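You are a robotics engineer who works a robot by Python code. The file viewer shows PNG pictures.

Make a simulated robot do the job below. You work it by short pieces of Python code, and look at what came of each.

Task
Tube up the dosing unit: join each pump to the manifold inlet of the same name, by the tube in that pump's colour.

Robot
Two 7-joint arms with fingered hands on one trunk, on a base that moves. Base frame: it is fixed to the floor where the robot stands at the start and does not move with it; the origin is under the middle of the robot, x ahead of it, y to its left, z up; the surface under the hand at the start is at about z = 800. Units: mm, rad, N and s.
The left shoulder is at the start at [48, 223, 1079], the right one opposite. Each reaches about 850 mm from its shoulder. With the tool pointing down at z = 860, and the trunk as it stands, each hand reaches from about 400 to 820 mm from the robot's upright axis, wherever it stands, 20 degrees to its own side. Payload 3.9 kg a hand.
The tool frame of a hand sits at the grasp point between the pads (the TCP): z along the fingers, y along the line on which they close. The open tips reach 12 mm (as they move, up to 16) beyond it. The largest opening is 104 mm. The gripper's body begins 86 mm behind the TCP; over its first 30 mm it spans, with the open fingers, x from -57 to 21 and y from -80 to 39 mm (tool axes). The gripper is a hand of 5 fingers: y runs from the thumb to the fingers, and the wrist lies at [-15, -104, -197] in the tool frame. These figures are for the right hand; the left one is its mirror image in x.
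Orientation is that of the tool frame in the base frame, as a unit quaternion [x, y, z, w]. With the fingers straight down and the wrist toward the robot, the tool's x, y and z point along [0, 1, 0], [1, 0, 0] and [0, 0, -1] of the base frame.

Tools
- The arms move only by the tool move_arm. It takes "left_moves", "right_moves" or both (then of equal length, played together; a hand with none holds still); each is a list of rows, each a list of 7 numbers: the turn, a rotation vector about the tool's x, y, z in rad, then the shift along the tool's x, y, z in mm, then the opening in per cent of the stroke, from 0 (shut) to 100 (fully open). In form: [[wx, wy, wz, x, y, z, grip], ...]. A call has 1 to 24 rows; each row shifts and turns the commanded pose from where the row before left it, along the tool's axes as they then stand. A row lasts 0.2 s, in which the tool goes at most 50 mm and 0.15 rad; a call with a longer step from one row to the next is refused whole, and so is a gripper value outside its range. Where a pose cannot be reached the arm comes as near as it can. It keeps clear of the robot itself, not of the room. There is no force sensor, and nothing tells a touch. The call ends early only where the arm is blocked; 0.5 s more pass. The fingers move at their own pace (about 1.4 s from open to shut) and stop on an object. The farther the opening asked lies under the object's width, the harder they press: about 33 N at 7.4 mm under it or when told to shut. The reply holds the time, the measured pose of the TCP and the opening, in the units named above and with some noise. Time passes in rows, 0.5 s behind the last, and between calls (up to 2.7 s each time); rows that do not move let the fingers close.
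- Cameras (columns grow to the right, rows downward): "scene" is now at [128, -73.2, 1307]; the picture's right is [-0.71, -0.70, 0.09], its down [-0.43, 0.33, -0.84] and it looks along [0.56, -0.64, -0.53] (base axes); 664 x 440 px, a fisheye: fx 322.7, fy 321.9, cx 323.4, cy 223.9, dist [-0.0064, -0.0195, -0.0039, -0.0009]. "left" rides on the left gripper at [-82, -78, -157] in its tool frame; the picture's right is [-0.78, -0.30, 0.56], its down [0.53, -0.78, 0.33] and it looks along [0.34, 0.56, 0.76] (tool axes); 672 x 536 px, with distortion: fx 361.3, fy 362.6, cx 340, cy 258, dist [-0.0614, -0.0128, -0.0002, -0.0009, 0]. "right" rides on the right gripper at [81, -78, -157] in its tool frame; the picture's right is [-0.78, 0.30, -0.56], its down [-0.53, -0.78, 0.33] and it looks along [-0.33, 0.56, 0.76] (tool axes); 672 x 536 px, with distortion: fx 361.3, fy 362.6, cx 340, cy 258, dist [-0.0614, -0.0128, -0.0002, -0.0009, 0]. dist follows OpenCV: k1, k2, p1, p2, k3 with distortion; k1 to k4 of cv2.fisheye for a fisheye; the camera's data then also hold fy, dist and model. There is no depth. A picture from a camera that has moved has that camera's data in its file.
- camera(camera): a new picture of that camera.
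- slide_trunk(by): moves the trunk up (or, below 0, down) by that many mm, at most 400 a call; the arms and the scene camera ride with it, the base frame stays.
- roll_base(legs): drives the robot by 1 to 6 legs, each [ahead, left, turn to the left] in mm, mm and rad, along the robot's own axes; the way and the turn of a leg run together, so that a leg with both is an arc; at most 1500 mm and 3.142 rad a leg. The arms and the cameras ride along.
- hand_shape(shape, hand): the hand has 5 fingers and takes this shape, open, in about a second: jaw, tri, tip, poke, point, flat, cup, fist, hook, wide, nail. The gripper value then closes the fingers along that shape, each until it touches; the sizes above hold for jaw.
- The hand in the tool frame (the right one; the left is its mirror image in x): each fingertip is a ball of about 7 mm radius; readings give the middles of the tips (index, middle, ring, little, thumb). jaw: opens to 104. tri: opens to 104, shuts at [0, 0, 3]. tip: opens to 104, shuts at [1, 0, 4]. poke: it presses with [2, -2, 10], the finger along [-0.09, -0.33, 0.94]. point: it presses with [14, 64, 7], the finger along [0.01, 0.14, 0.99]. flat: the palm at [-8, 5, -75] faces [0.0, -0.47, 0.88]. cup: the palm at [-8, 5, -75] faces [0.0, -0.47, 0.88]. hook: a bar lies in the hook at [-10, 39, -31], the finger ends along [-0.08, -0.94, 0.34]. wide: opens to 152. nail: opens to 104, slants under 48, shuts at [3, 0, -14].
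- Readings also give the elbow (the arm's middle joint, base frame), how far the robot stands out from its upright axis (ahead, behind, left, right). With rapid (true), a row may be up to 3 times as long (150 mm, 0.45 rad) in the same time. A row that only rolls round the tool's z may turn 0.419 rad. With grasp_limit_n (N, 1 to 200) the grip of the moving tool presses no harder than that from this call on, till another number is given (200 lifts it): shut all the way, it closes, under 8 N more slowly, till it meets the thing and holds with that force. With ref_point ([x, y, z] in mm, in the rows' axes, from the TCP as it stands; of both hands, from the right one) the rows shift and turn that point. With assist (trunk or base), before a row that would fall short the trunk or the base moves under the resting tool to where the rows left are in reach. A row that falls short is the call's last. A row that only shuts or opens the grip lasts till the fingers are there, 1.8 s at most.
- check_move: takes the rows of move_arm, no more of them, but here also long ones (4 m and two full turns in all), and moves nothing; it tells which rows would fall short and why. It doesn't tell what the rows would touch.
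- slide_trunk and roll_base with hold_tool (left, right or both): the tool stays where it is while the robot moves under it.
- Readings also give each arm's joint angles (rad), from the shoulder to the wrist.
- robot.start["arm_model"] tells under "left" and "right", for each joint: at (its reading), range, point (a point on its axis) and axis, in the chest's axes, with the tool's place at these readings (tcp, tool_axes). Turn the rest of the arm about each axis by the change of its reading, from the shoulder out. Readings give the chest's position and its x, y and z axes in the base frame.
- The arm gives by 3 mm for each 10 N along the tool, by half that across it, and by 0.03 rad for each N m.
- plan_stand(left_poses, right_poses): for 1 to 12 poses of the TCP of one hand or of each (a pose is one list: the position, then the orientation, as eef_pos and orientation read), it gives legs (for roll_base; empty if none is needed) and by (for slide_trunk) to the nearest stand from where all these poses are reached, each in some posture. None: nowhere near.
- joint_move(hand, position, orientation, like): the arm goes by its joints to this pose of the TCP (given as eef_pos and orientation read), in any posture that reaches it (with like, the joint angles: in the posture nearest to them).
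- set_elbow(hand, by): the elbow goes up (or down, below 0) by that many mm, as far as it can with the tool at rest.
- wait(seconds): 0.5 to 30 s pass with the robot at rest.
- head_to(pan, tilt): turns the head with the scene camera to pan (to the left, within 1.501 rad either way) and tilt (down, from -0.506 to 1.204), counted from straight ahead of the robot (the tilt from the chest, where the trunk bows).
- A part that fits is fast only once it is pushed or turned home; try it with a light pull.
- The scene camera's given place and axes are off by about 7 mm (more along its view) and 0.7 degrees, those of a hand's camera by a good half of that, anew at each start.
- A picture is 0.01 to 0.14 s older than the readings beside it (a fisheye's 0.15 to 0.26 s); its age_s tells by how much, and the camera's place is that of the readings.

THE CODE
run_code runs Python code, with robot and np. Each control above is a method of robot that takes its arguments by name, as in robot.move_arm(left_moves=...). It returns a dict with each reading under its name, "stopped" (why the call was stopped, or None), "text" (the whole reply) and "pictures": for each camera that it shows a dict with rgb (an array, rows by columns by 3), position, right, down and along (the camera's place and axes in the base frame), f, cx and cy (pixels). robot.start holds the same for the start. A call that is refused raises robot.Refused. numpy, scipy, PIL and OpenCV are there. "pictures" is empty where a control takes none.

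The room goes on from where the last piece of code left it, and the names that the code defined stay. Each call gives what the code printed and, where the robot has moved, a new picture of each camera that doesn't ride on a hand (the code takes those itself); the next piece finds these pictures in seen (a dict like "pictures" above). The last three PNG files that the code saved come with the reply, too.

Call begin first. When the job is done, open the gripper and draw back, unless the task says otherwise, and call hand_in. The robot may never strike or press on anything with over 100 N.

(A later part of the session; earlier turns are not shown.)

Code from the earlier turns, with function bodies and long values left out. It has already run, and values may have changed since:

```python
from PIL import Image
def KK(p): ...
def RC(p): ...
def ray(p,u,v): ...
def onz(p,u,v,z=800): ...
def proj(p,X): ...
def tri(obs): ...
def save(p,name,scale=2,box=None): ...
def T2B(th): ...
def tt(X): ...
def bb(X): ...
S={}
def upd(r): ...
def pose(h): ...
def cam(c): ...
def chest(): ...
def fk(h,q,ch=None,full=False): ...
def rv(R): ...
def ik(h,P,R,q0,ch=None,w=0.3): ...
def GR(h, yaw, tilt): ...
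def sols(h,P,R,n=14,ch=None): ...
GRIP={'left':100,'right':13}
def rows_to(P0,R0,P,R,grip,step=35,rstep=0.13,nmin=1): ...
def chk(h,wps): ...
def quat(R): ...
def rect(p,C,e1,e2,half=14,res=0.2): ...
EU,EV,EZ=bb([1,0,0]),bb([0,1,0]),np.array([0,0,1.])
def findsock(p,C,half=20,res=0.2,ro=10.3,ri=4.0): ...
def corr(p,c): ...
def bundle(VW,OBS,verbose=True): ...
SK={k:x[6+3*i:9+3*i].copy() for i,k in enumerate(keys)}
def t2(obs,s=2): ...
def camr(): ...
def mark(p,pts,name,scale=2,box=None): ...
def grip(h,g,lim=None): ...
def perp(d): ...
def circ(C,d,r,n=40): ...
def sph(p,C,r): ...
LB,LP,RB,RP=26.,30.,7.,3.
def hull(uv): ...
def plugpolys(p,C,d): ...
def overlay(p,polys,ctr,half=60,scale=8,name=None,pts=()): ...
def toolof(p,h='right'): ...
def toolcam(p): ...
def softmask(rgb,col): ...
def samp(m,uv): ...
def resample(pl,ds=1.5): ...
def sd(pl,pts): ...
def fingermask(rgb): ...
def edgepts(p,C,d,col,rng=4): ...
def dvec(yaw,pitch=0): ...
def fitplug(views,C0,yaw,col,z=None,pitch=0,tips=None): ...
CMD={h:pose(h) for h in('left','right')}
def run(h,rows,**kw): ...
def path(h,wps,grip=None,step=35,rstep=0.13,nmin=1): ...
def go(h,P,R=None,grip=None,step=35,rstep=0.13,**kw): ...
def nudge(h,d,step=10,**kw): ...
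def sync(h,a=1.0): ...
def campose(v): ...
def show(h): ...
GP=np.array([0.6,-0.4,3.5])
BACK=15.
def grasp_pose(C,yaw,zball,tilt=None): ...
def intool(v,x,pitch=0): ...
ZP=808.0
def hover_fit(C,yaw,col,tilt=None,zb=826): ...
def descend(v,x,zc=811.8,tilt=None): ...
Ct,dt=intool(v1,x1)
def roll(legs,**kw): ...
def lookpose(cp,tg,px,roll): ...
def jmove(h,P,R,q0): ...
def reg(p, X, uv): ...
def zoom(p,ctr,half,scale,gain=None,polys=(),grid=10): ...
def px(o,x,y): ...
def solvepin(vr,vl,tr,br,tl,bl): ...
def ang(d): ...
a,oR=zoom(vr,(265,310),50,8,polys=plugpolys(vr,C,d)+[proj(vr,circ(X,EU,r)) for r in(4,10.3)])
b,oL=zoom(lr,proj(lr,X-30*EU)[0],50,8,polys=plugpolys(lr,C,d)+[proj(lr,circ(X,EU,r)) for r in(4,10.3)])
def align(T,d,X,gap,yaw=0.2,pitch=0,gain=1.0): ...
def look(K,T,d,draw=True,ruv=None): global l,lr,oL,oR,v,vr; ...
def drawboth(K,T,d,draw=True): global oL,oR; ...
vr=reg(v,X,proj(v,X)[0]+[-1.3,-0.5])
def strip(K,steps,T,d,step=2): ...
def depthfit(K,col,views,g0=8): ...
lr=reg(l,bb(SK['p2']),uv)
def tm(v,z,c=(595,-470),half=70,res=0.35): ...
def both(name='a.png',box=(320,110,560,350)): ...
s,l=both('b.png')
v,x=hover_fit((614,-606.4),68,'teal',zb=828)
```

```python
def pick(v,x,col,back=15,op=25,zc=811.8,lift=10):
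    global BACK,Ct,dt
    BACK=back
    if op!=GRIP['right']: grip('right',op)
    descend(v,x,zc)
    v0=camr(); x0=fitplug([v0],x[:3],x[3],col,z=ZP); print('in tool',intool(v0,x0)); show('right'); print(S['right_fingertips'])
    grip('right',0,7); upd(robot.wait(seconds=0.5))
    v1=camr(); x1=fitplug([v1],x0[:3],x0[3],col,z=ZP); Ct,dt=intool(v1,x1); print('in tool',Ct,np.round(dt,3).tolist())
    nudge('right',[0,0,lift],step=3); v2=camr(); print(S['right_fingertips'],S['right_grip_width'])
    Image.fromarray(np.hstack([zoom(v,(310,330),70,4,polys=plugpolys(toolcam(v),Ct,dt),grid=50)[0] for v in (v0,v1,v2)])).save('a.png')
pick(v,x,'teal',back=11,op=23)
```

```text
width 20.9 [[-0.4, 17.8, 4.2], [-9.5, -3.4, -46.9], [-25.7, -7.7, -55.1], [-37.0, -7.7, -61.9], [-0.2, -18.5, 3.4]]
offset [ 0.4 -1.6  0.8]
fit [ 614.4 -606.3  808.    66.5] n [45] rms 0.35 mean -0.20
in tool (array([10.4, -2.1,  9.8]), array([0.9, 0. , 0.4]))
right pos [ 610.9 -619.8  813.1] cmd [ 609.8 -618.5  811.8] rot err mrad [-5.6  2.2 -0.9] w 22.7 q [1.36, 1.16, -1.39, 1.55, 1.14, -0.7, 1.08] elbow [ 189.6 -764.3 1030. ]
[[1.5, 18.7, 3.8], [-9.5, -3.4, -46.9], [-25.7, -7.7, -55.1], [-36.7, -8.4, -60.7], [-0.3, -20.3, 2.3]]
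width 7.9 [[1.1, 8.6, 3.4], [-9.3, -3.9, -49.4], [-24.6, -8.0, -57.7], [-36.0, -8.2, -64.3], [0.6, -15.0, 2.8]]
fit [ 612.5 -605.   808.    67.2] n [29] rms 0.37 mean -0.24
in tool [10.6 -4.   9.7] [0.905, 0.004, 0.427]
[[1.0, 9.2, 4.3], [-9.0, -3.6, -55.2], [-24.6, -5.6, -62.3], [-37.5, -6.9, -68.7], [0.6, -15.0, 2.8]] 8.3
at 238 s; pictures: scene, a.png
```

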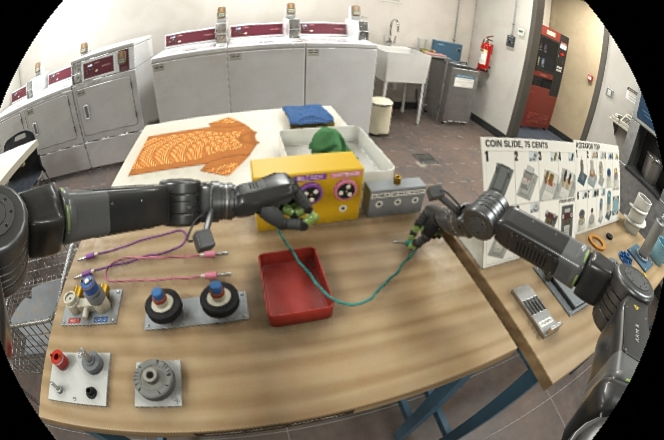

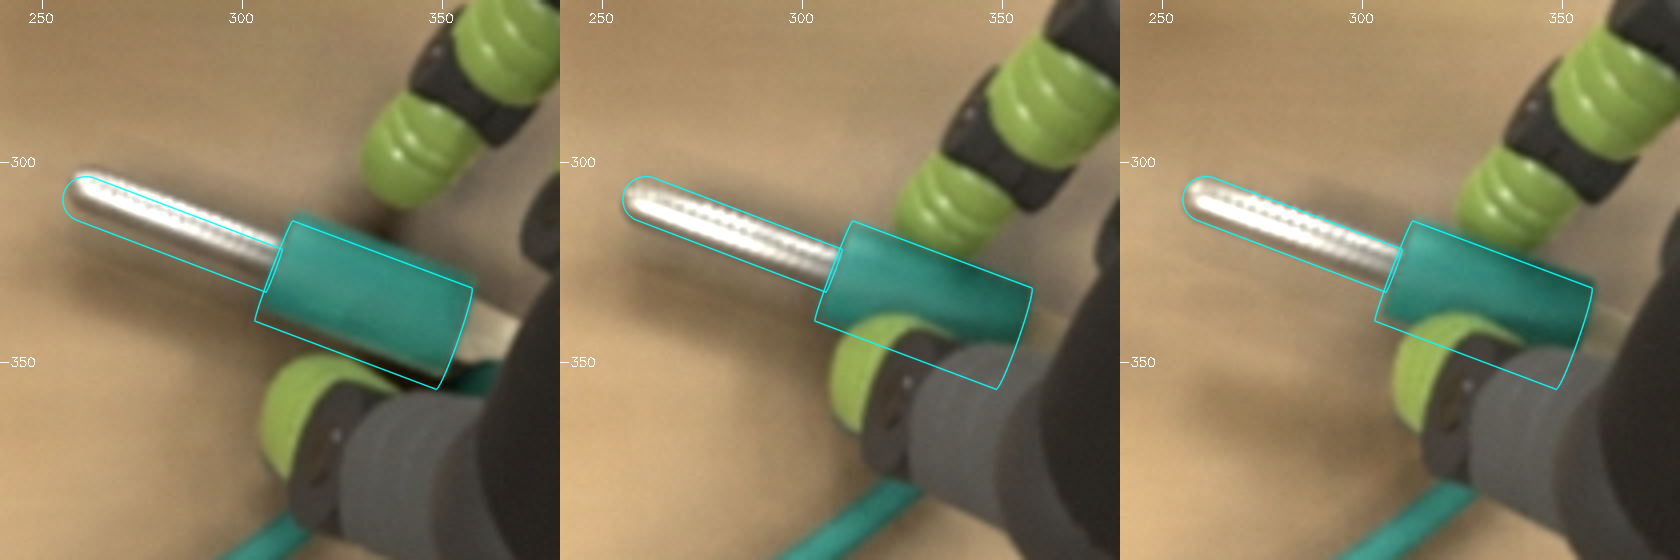

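```python
go('right',bb([620,-620,865]),GR('right',55,25),step=10,rstep=0.08)
go('right',bb([655,-670,860]),GR('right',0,25),step=10,rstep=0.08); show('right')
PL3,RL3=lookpose((500,-330,1000),(715,-660,842),(470,200),35)
print(tt(PL3),tt(PL3+RL3@[15,-104,-197]),tt(CMD['left'][0]))
chk('left',[(PL3,RL3)])
```

```text
right pos [ 655.8 -671.   860.6] cmd [ 655. -670.  860.] rot err mrad [-6.5 -0.5 -0.8] w 8.4 q [1.5, 0.81, -1.36, 1.34, 0.65, -1.59, 2.22] elbow [ 282.6 -694.2 1031.3]
[ 657.1 -410.8  920.8] [ 554.7 -238.9 1020. ] [ 575.8 -370.3  944.3]
1 rows: every row is in reach
left fingertips at the last pose, as now bent (base frame): [[448.0, -585.0, 963.0], [463.0, -579.0, 964.0], [477.0, -572.0, 966.0], [488.0, -566.0, 970.0], [444.0, -628.0, 946.0]]
at 243 s; pictures: scene
```

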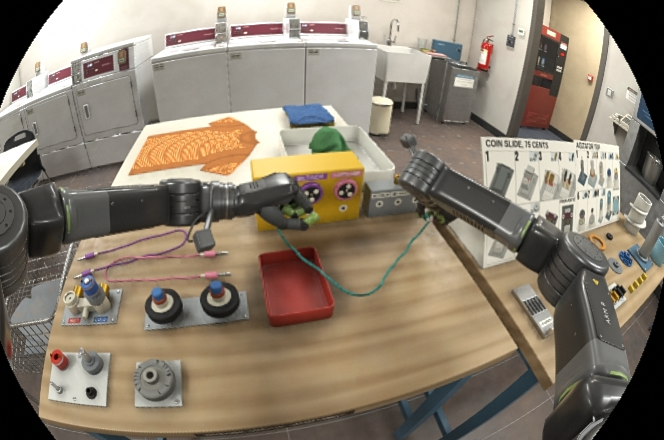

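```python
import itertools
def fistbox(P,R):
    c=np.array([tt(P+R@np.array(a)) for a in itertools.product([-28,58],[-52,41],[-129,-12])]); return c.min(0),c.max(0)
PL3,RL3=lookpose((485,-330,1005),(715,-660,842),(470,200),35); print(fistbox(PL3,RL3))
assert fistbox(PL3,RL3)[1][0]<712
go('left',PL3,RL3,step=20)
K='m3'; X=bb(SK[K])
go('right',bb([674,-686,847]),GR('right',0,25),step=8); show('right')
v=camr(); Pc_,Rc_=campose(v); d=Rc_@dt; T=Pc_+Rc_@Ct+(LP-RP)*d; print(tt(T-X))
look(K,T,d); save(l,'b.png'); Image.fromarray(zoom(l,proj(lr,X-50*EU)[0],50,8)[0]).save('c.png')
```

```text
(array([ 550.9, -443.9,  903.9]), array([ 705.9, -277.8, 1055.6]))
right pos [ 675.2 -687.5  846.9] cmd [ 674. -686.  847.] rot err mrad [-5.7 -0.3 -4.6] w 8.4 q [1.48, 0.77, -1.36, 1.21, 0.64, -1.5, 2.17] elbow [ 291.6 -683.8 1027.7]
[-22.    3.6   1.2]
left sock [-3.3  1.3] 0.96; right sock [-0.4 -0.9] 0.96
(218, 260, 8) (430, 147, 10)
at 246 s; pictures: scene, a.png, b.png, c.png
```

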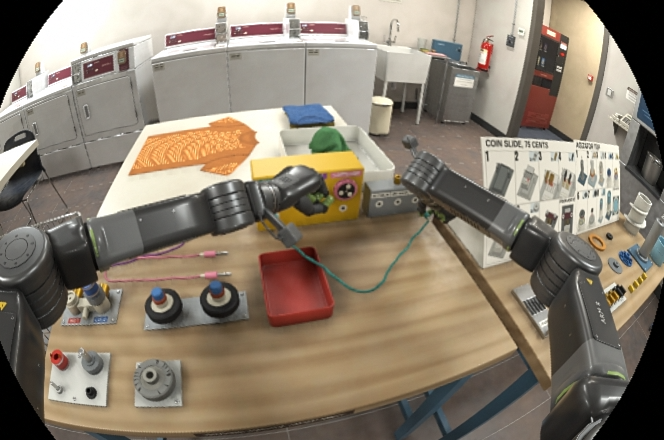

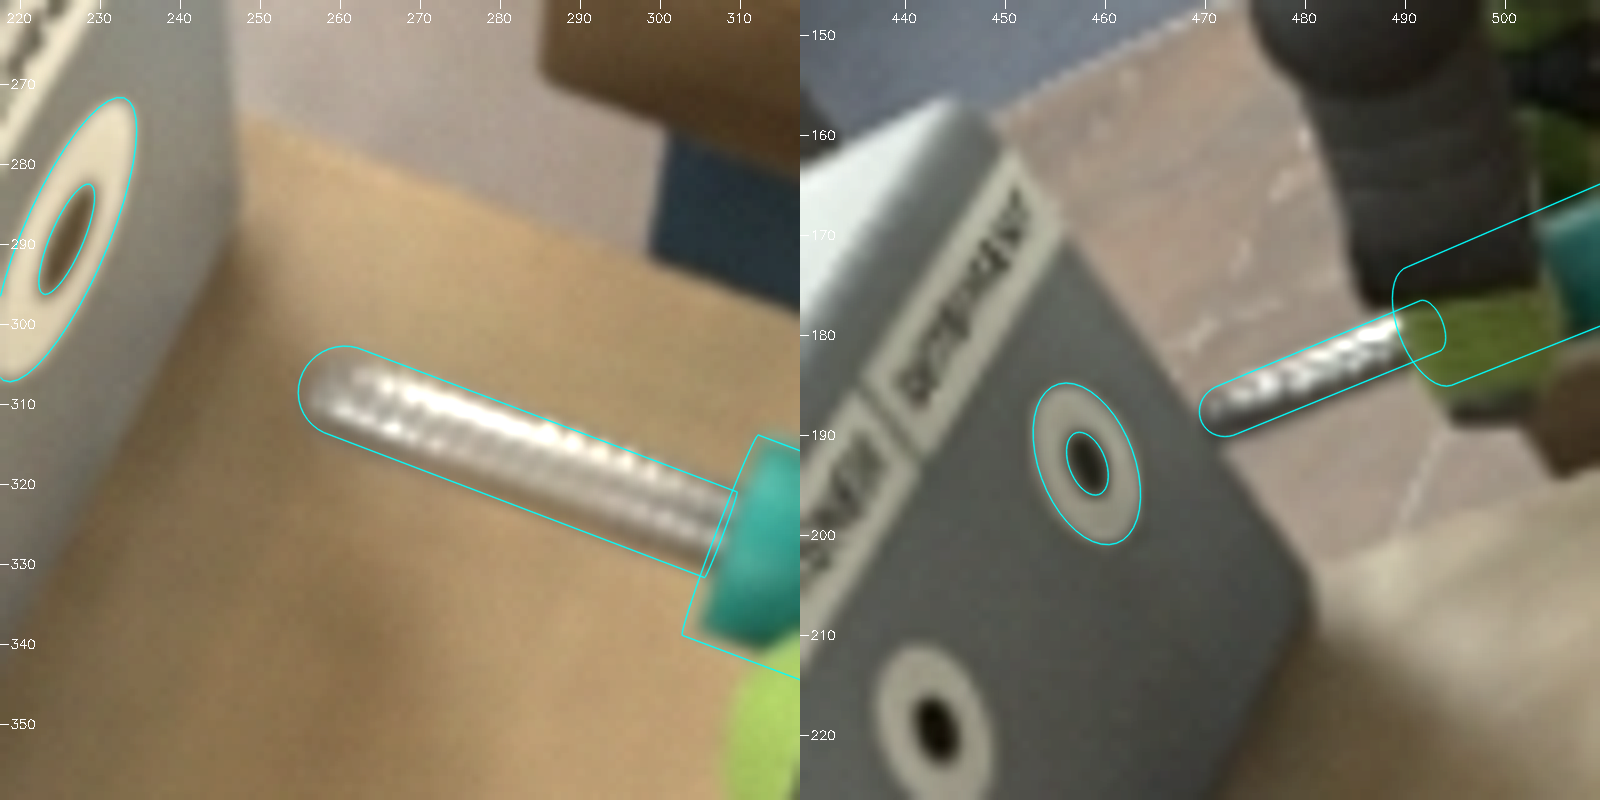

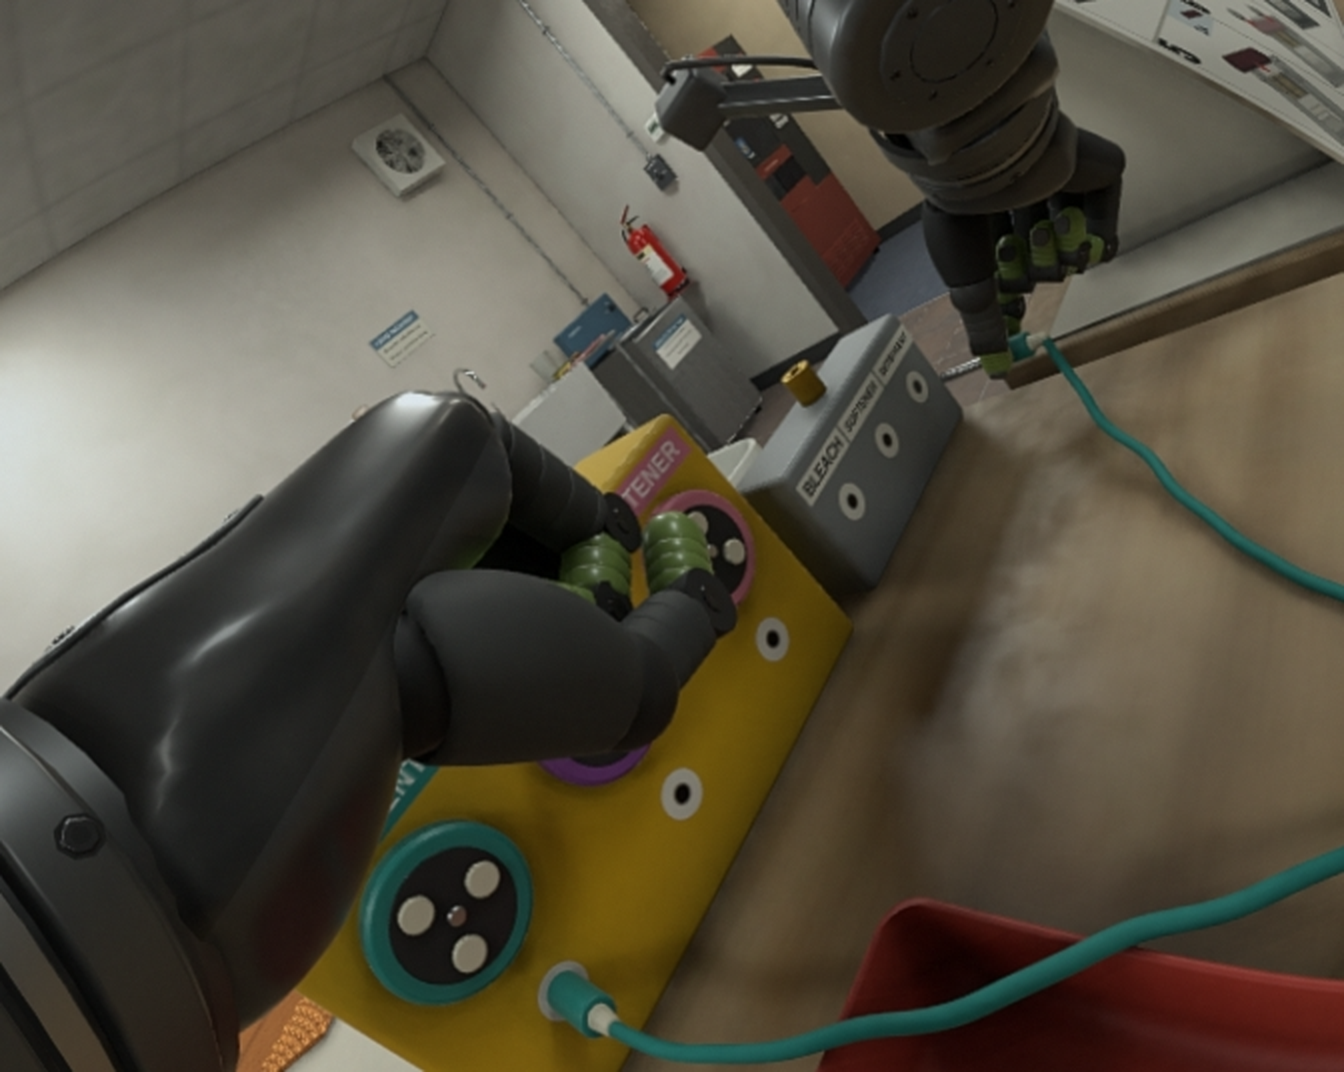

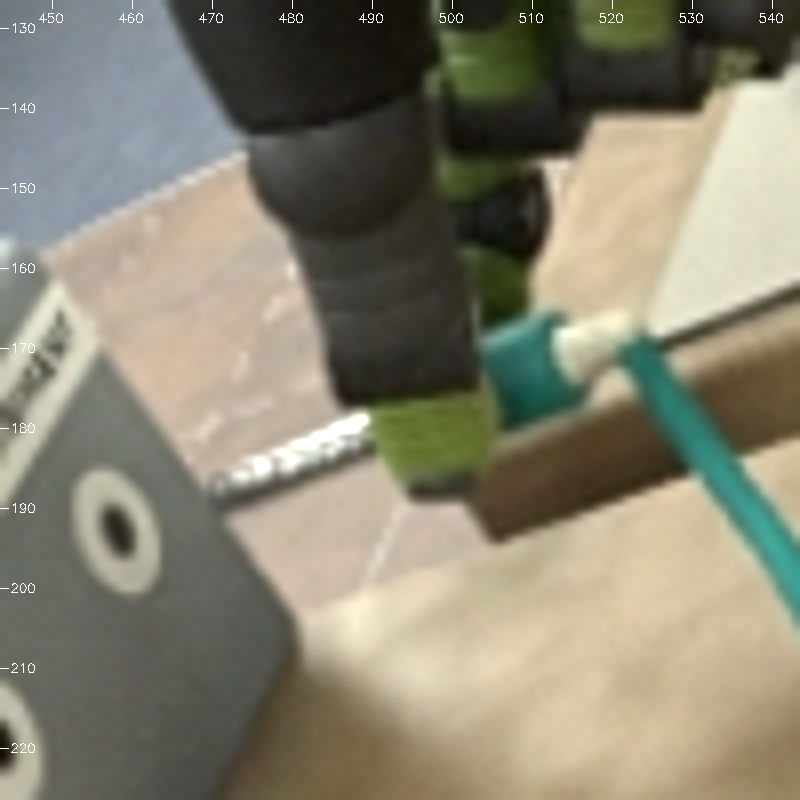

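```python
T,d,e=solvepin(vr,lr,px(oR,347,391),px(oR,715,533),px(oL,425,412),px(oL,595,340))
print('tip centre - socket',tt(T-X),'yaw,pitch',np.round(ang(d),1),e)
T,d=align(T,d,X,8,gain=0.6); show('right'); look(K,T,d)
```

```text
tip centre - socket [-22.    3.6   1. ] yaw,pitch [-0.8 -1. ] [0.2404989671763046, 0.2404989671763382]
right pos [ 689.4 -691.   845.3] cmd [ 688.  -690.   845.5] rot err mrad [ 0.6  5.8 -0.7] w 8.4 q [1.48, 0.74, -1.35, 1.13, 0.63, -1.45, 2.14] elbow [ 295.7 -677.7 1026.7]
left sock [-3.3  1.3] 0.89; right sock [ 0.9 -0.9] 0.93
(218, 260, 8) (430, 147, 10)
at 247 s; pictures: scene, a.png
```

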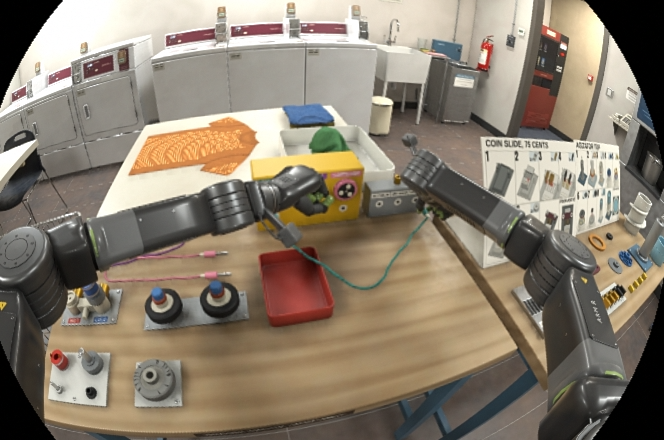

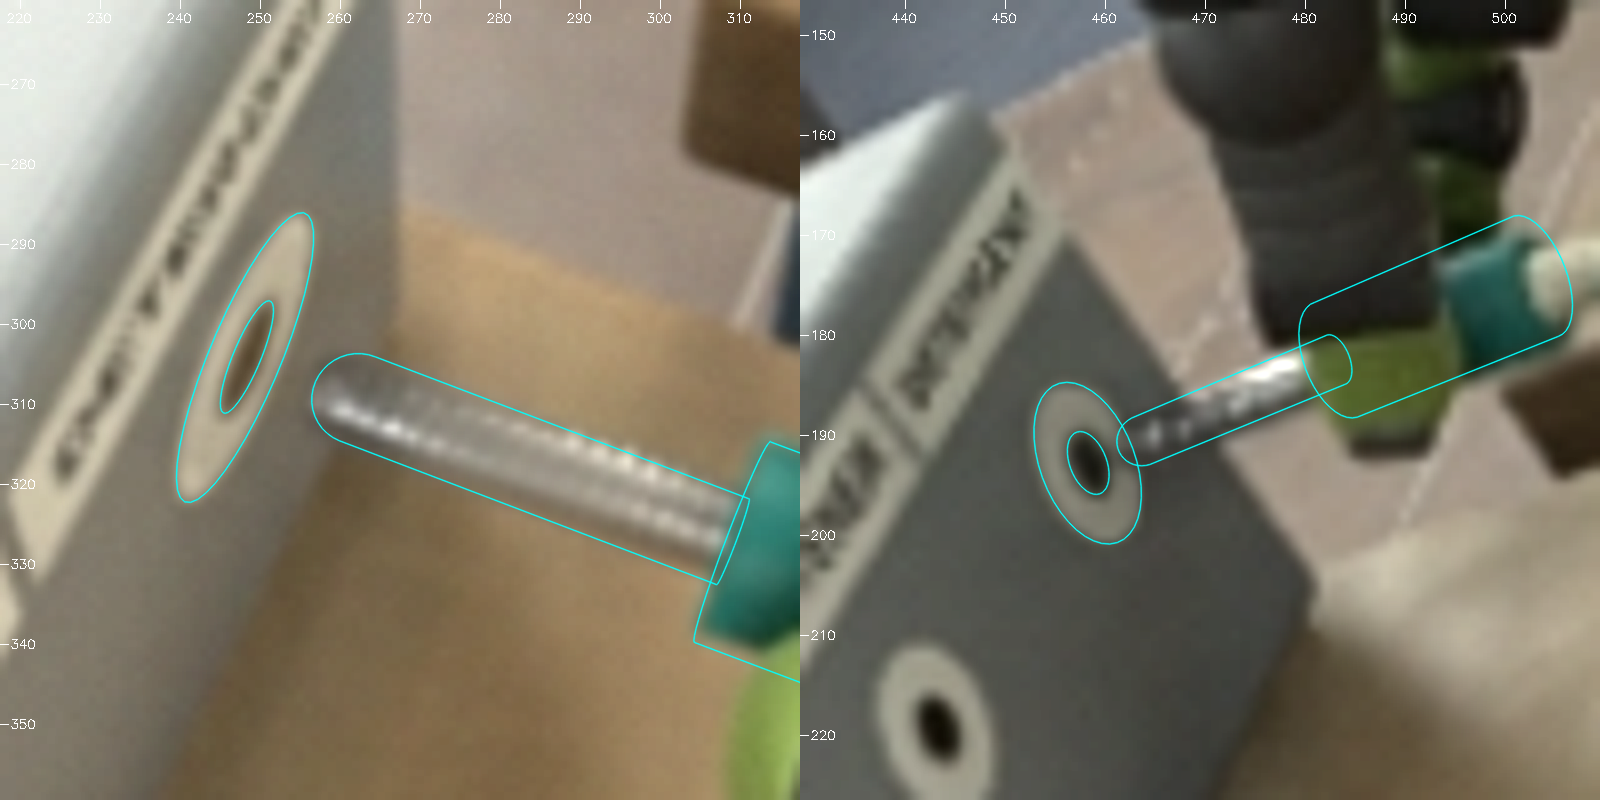

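```python
T,d,e=solvepin(vr,lr,px(oR,347,391),px(oR,715,533),px(oL,342,444),px(oL,500,379))
print('tip centre - socket',tt(T-X),'yaw,pitch',np.round(ang(d),1),e)
T,d=align(T,d,X,6,gain=0)
T=strip(K,[9,6,5,4],T,d)
```

```text
tip centre - socket [-7.1 -0.6 -0.8] yaw,pitch [-0.4 -0.2] [0.09526548650477822, 0.095265486504736]
depth cmd 6.0 tcp [ 697.  -692.5  846.5] [ 698.6 -692.   846.6] cmd [ 698.1 -689.4  846.3] [1.0, 9.2, 4.3] [0.6, -15.0, 2.8]
depth cmd 12.0 tcp [ 702.1 -691.3  846.9] [ 703.4 -691.4  846.3] cmd [ 704.1 -689.4  846.3] [1.0, 9.2, 4.3] [0.6, -15.0, 2.8]
depth cmd 17.0 tcp [ 707.3 -692.1  847.4] [ 707.6 -691.6  847.1] cmd [ 709.1 -689.4  846.3] [1.2, 8.9, 4.5] [0.0, -13.8, 3.4]
depth cmd 21.0 tcp [ 710.1 -691.2  845.9] [ 712.8 -690.4  847.3] cmd [ 713.1 -689.4  846.3] [1.2, 8.9, 4.5] [0.0, -13.8, 3.4]
at 252 s; pictures: scene, a.png
```

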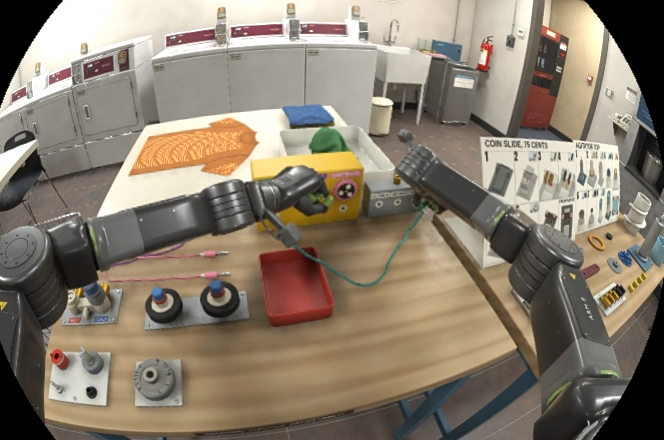

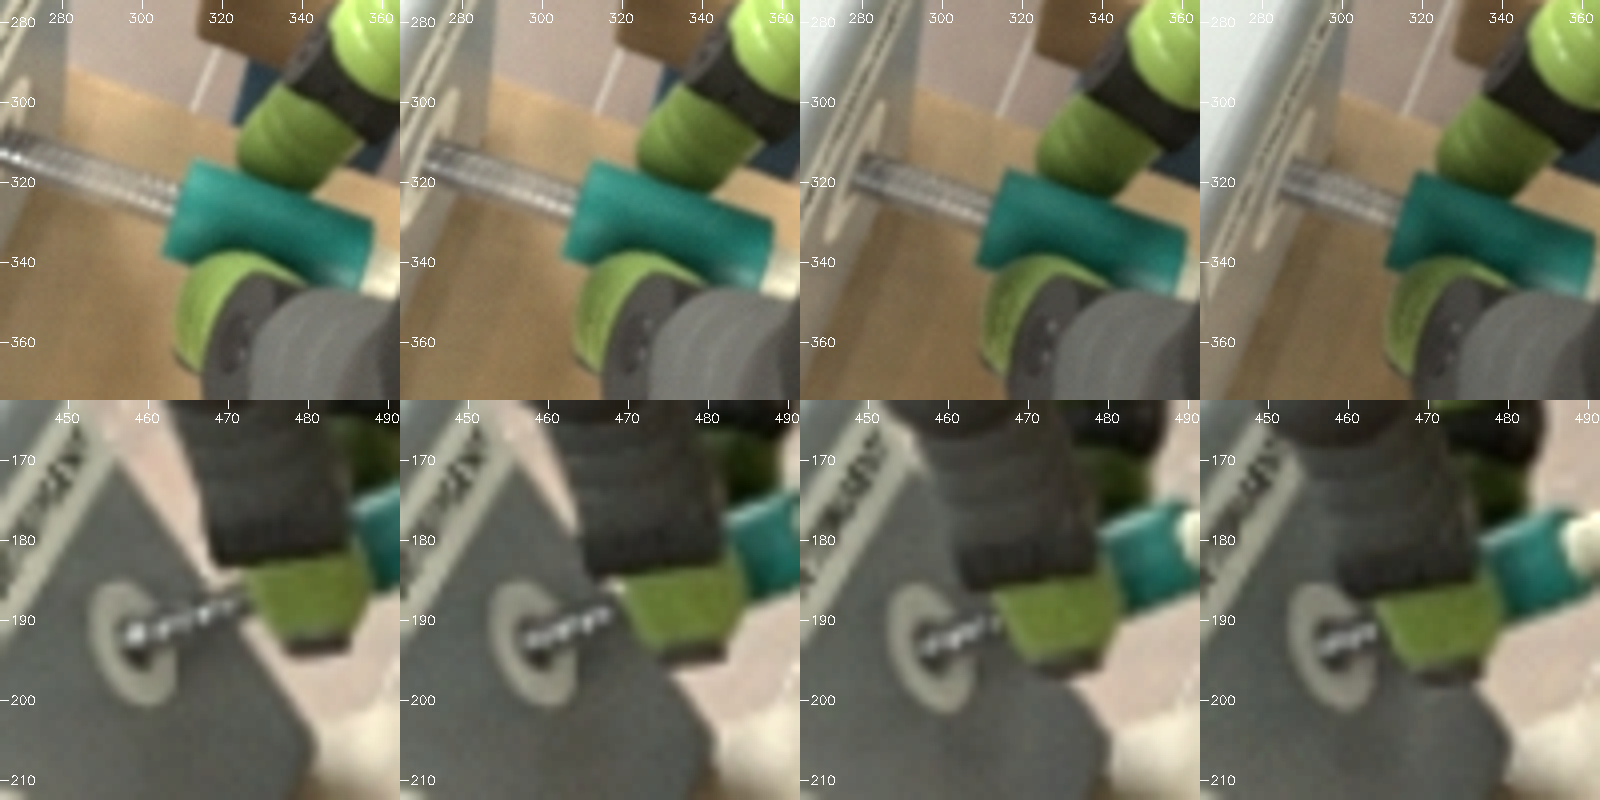

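```python
nudge('right',[4,0,0],step=2); nudge('right',[-3,0,0],step=3); grip('right',25)
nudge('right',[-12,0,-1],step=4); show('right')
def seeplug(K,col,g0):
    global v,l,lr
    X=bb(SK[K]); v=camr(); l=cam('left')
    uv,sc,_=findsock(l,X); lr=reg(l,X,uv) if sc>0.6 else l
    x=fitplug([v],tt(X-g0*EU),0,col,z=X[2]); C,dd=intool(v,x)
    print('front centre rel socket',x[:3]-SK[K],'yaw %.1f'%x[3],'in tool',C,' balls behind front: %.1f'%((C-GP)@dd))
    a=zoom(v,(315,325),55,6,polys=plugpolys(v,bb(x[:3]),dvec(x[3]))+[proj(v,circ(X,EU,r)) for r in(4,10.3)])[0]
    b=zoom(lr,proj(lr,X-18*EU)[0],33,10,polys=plugpolys(lr,bb(x[:3]),dvec(x[3]))+[proj(lr,circ(X,EU,r)) for r in(4,10.3)])[0]
    Image.fromarray(np.hstack([a,b])).save('a.png'); return x
x=seeplug(K,'teal',14)
```

```text
width 27.9 [[-0.4, 19.9, 4.3], [-8.0, -4.0, -49.3], [-24.5, -6.6, -58.5], [-36.7, -7.7, -63.6], [0.2, -20.9, 2.3]]
right pos [ 703.5 -692.5  845.5] cmd [ 702.1 -689.4  845.3] rot err mrad [-0.4  6.1  3.5] w 27.6 q [1.48, 0.7, -1.34, 1.04, 0.62, -1.42, 2.11] elbow [ 306.3 -665.4 1022.7]
fit [ 722.2 -686.8  841.8   -1.3] n [58] rms 0.60 mean -0.42
front centre rel socket [-14.6   1.3  -0. ] yaw -1.3 in tool [17.9 -4.2 12.9]  balls behind front: 19.5
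at 257 s; pictures: scene, a.png
```

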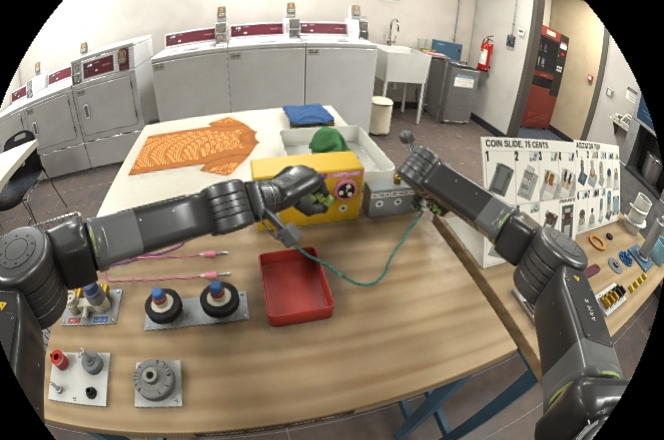

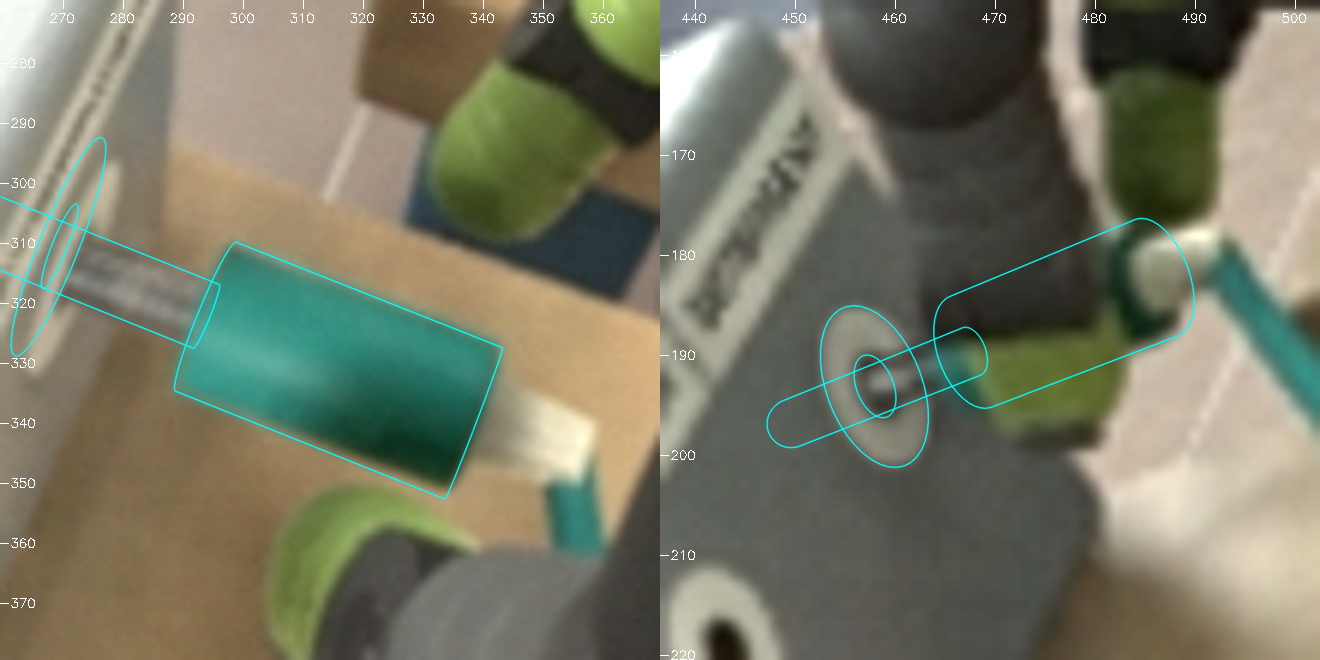

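```python
nudge('right',[0,0.7,-0.5]); grip('right',0,20)
T=X+(17-RP)*EU
T=strip(K,[8,6,4,3],T,EU)
```

```text
width 7.2 [[2.5, 7.7, 4.0], [-8.3, -3.1, -53.0], [-25.4, -7.1, -61.9], [-36.0, -8.0, -65.7], [0.1, -14.0, 2.9]]
depth cmd 25.0 tcp [ 703.7 -692.7  844.8] [ 705.6 -691.   845.3] cmd [ 710.1 -688.7  844.8] [0.6, 8.8, 3.6] [-1.3, -14.4, 3.3]
depth cmd 31.0 tcp [ 708.3 -691.5  846.1] [ 710.  -691.1  847.4] cmd [ 716.1 -688.7  844.8] [0.6, 8.8, 3.6] [-6.0, -14.0, 2.5]
depth cmd 35.0 tcp [ 712.3 -690.6  847.1] [ 712.9 -691.8  845.6] cmd [ 720.1 -688.7  844.8] [0.6, 8.8, 3.6] [-7.8, -13.6, 2.2]
depth cmd 38.0 tcp [ 713.6 -692.6  847.4] [ 713.9 -691.2  847.4] cmd [ 723.1 -688.7  844.8] [0.6, 8.8, 3.6] [-10.2, -14.0, 2.1]
at 262 s; pictures: scene, a.png
```

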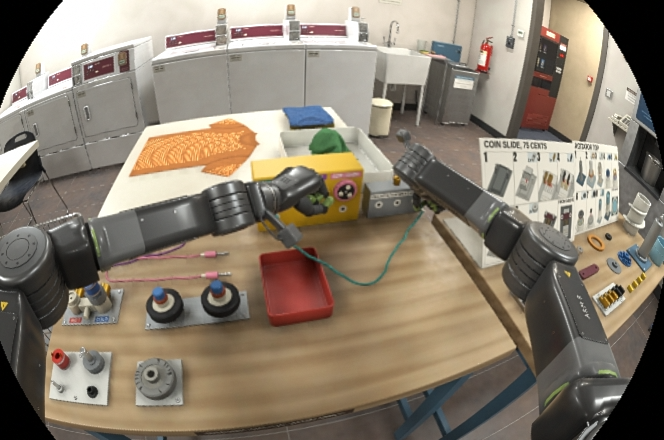

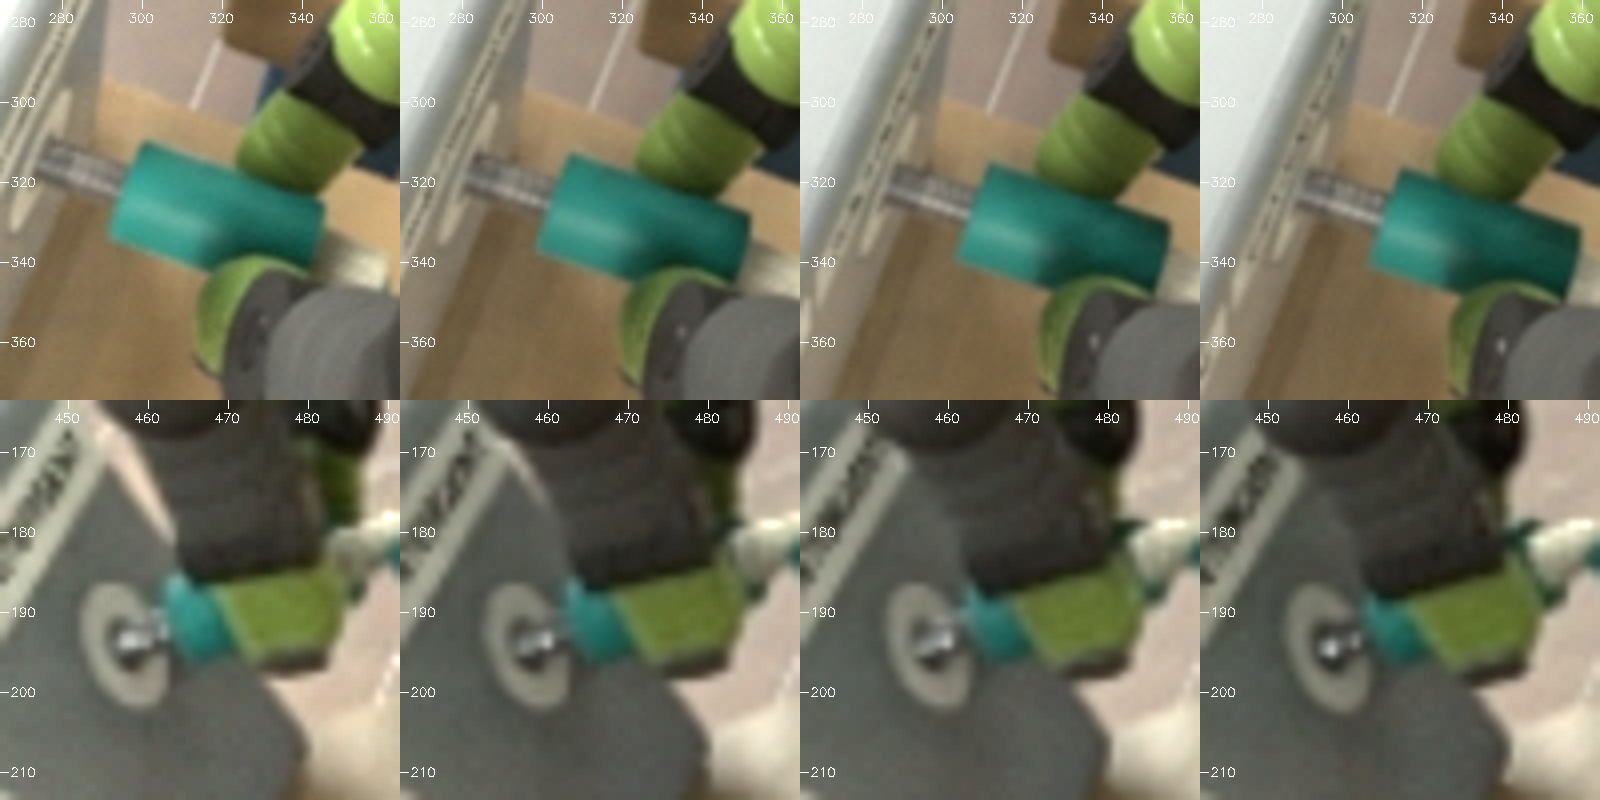

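```python
nudge('right',[-12,0,0],step=3); show('right'); print(S['right_fingertips'])
grip('right',27); nudge('right',[-8,0,0],step=4); show('right'); print(S['right_fingertips'])
x=seeplug(K,'teal',12)
```

```text
right pos [ 710.9 -690.5  846.5] cmd [ 711.1 -688.7  844.8] rot err mrad [-6.3  4.5 10.2] w 6.9 q [1.5, 0.66, -1.36, 0.97, 0.63, -1.4, 2.1] elbow [ 313.7 -653.1 1028.4]
[[2.7, 8.1, 4.3], [-7.4, -1.8, -58.2], [-25.1, -4.3, -65.0], [-36.6, -5.9, -69.8], [-7.0, -13.4, 2.2]]
width 27.5 [[0.6, 21.8, 4.0], [-9.5, -5.5, -49.4], [-24.9, -6.9, -57.2], [-36.9, -7.9, -63.1], [-0.9, -22.0, 3.2]]
right pos [ 704.3 -691.1  844.8] cmd [ 703.1 -688.7  844.8] rot err mrad [-6.2  2.7  8.2] w 27.2 q [1.49, 0.69, -1.35, 1.03, 0.63, -1.42, 2.11] elbow [ 309.3 -663.1 1025.2]
[[0.1, 20.2, 4.1], [-9.5, -3.8, -48.7], [-24.2, -7.2, -55.7], [-36.9, -7.6, -62.4], [0.4, -22.6, 4.0]]
fit [ 725.6 -687.4  841.8   -1.2] n [59] rms 0.64 mean -0.45
front centre rel socket [-11.2   0.6  -0. ] yaw -1.2 in tool [18.5 -4.  12.1]  balls behind front: 19.8
at 266 s; pictures: scene, a.png
```

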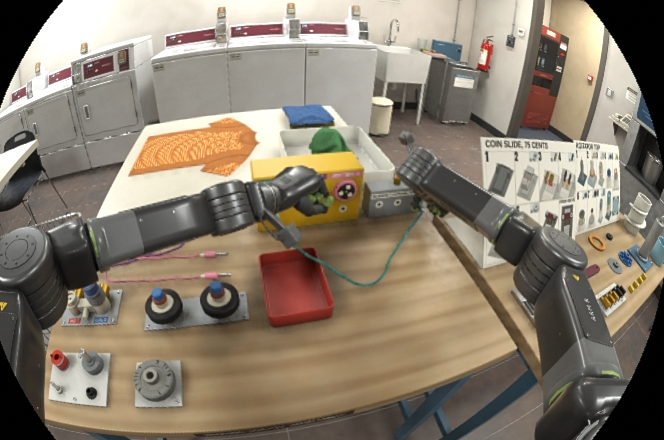

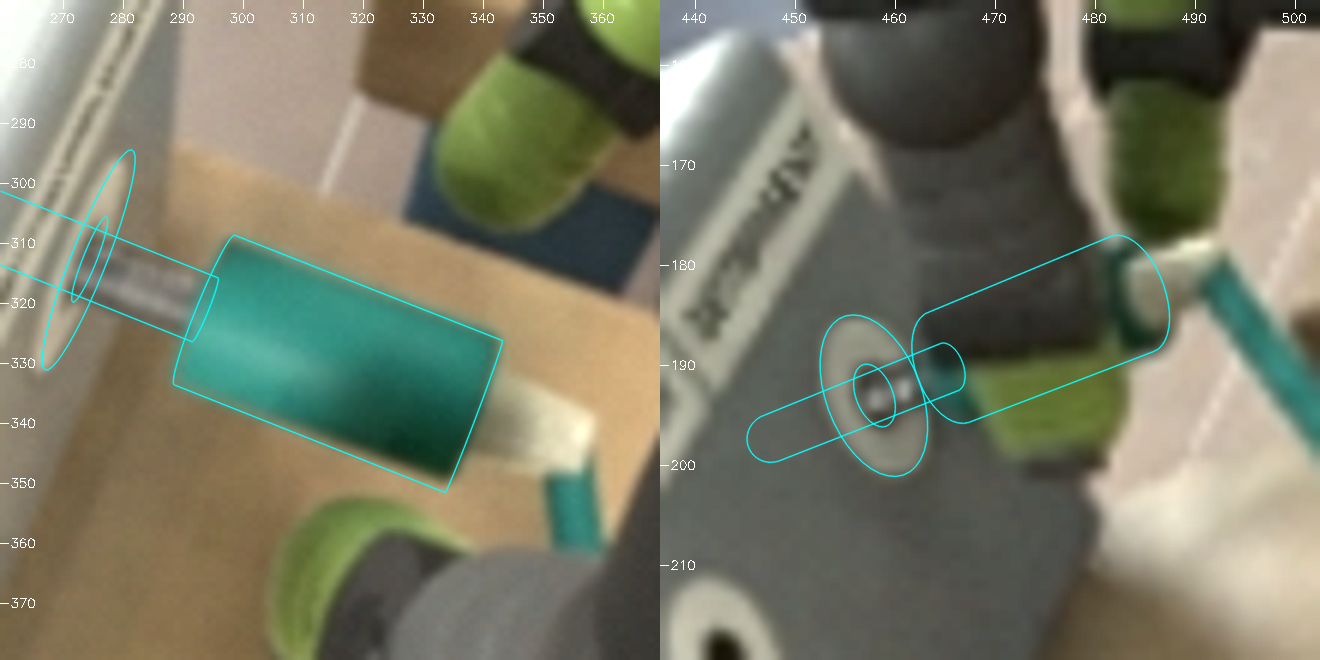

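```python
def retilt(tilt,yaw=0,shift=(0,0,0)):
    P,R=CMD['right']; G=P+R@GP+bb(np.array(shift,float)); R2=GR('right',yaw,tilt); go('right',G-R2@GP,R2,step=5,rstep=0.06)
def balls(p,v):
    P,R=campose(v); t=np.array(S['right_fingertips']); return [proj(p,sph(p,P+R@t[i],r)) for i,r in((0,7),(4,8))]
retilt(45); show('right')
x=seeplug(K,'teal',11.5)
P,R=campose(v); t=np.array(S['right_fingertips']); print('balls rel socket',tt(P+R@t[0])-SK[K],tt(P+R@t[4])-SK[K])
Image.fromarray(zoom(lr,proj(lr,X-25*EU)[0],40,10,polys=balls(lr,v)+plugpolys(lr,X-11.3*EU,EU))[0]).save('b.png'); save(l,'c.png',3,(400,40,672,300))
```

```text
right pos [ 702.5 -690.2  843.7] cmd [ 702.2 -688.7  844. ] rot err mrad [-9.4  5.5  0.9] w 27.2 q [1.38, 0.83, -1.37, 1.3, 0.39, -1.28, 2.52] elbow [ 273.2 -700.8 1006. ]
fit [ 726.8 -688.   841.8   -0.4] n [63] rms 0.50 mean -0.36
front centre rel socket [-9.9  0.  -0. ] yaw -0.4 in tool [14.6 -3.2 18.9]  balls behind front: 20.8
balls rel socket [-30.8 -23.2   0.2] [-30.4  19.6   0.3]
at 268 s; pictures: scene, a.png, b.png, c.png
```

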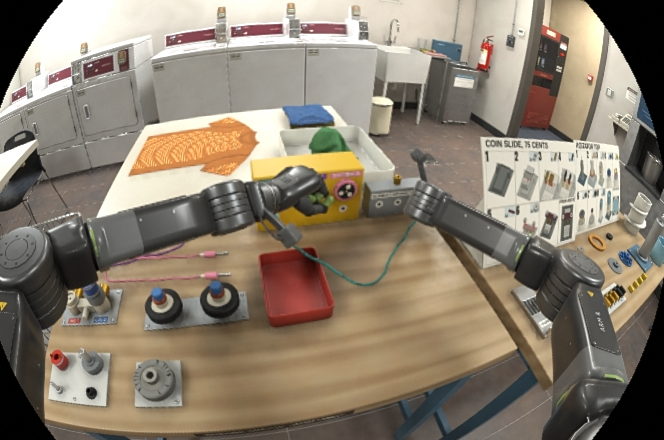

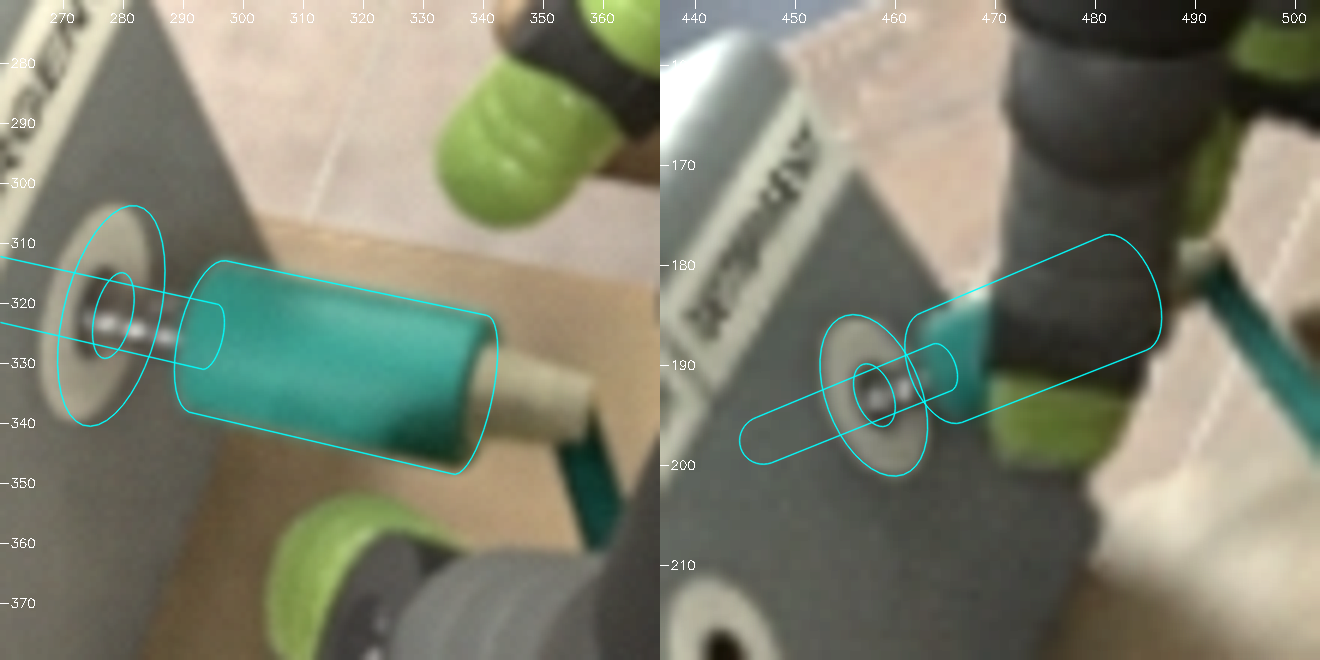

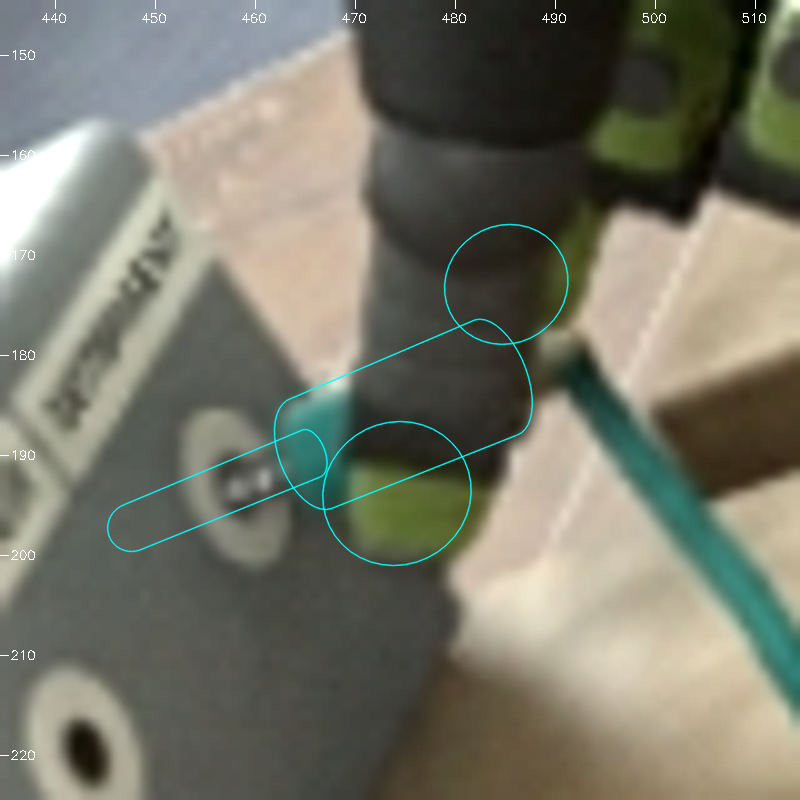

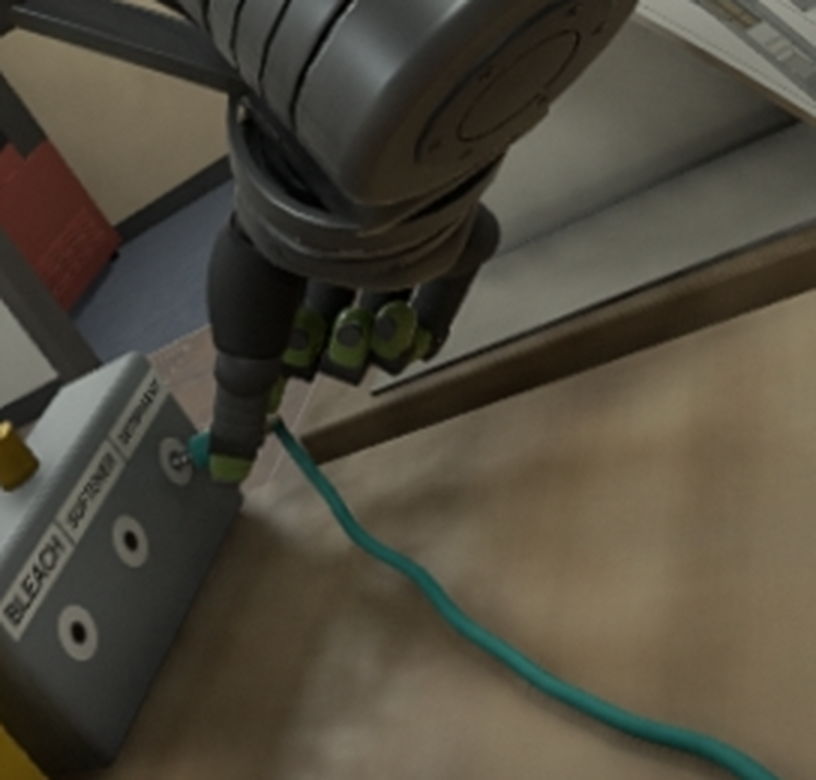

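```python
nudge('right',[1,0.8,0]); grip('right',0,30)
T=X+(19-RP)*EU
T=strip(K,[0,6,4,4],T,EU,step=3)
```

```text
width 6.7 [[0.7, 10.2, 4.2], [-8.1, -3.7, -54.2], [-24.4, -6.9, -61.9], [-36.4, -7.5, -67.5], [0.3, -11.8, 2.9]]
depth cmd 19.0 tcp [ 704.2 -689.1  844.1] [ 705.1 -688.6  844.3] cmd [ 703.2 -687.9  844. ] [0.7, 10.2, 4.2] [0.3, -11.8, 2.9]
depth cmd 25.0 tcp [ 704.8 -689.9  844.4] [ 705.9 -688.5  844.1] cmd [ 709.2 -687.9  844. ] [0.7, 10.2, 4.2] [-1.4, -11.4, 4.2]
depth cmd 29.0 tcp [ 706.5 -689.9  846.2] [ 707.1 -688.8  843.8] cmd [ 713.2 -687.9  844. ] [1.6, 9.5, 2.9] [-3.2, -11.6, 2.0]
depth cmd 33.0 tcp [ 709.4 -690.6  845.1] [ 709.1 -689.2  844.8] cmd [ 717.2 -687.9  844. ] [1.2, 9.6, 3.0] [-3.4, -12.7, 1.8]
at 273 s; pictures: scene, a.png
```

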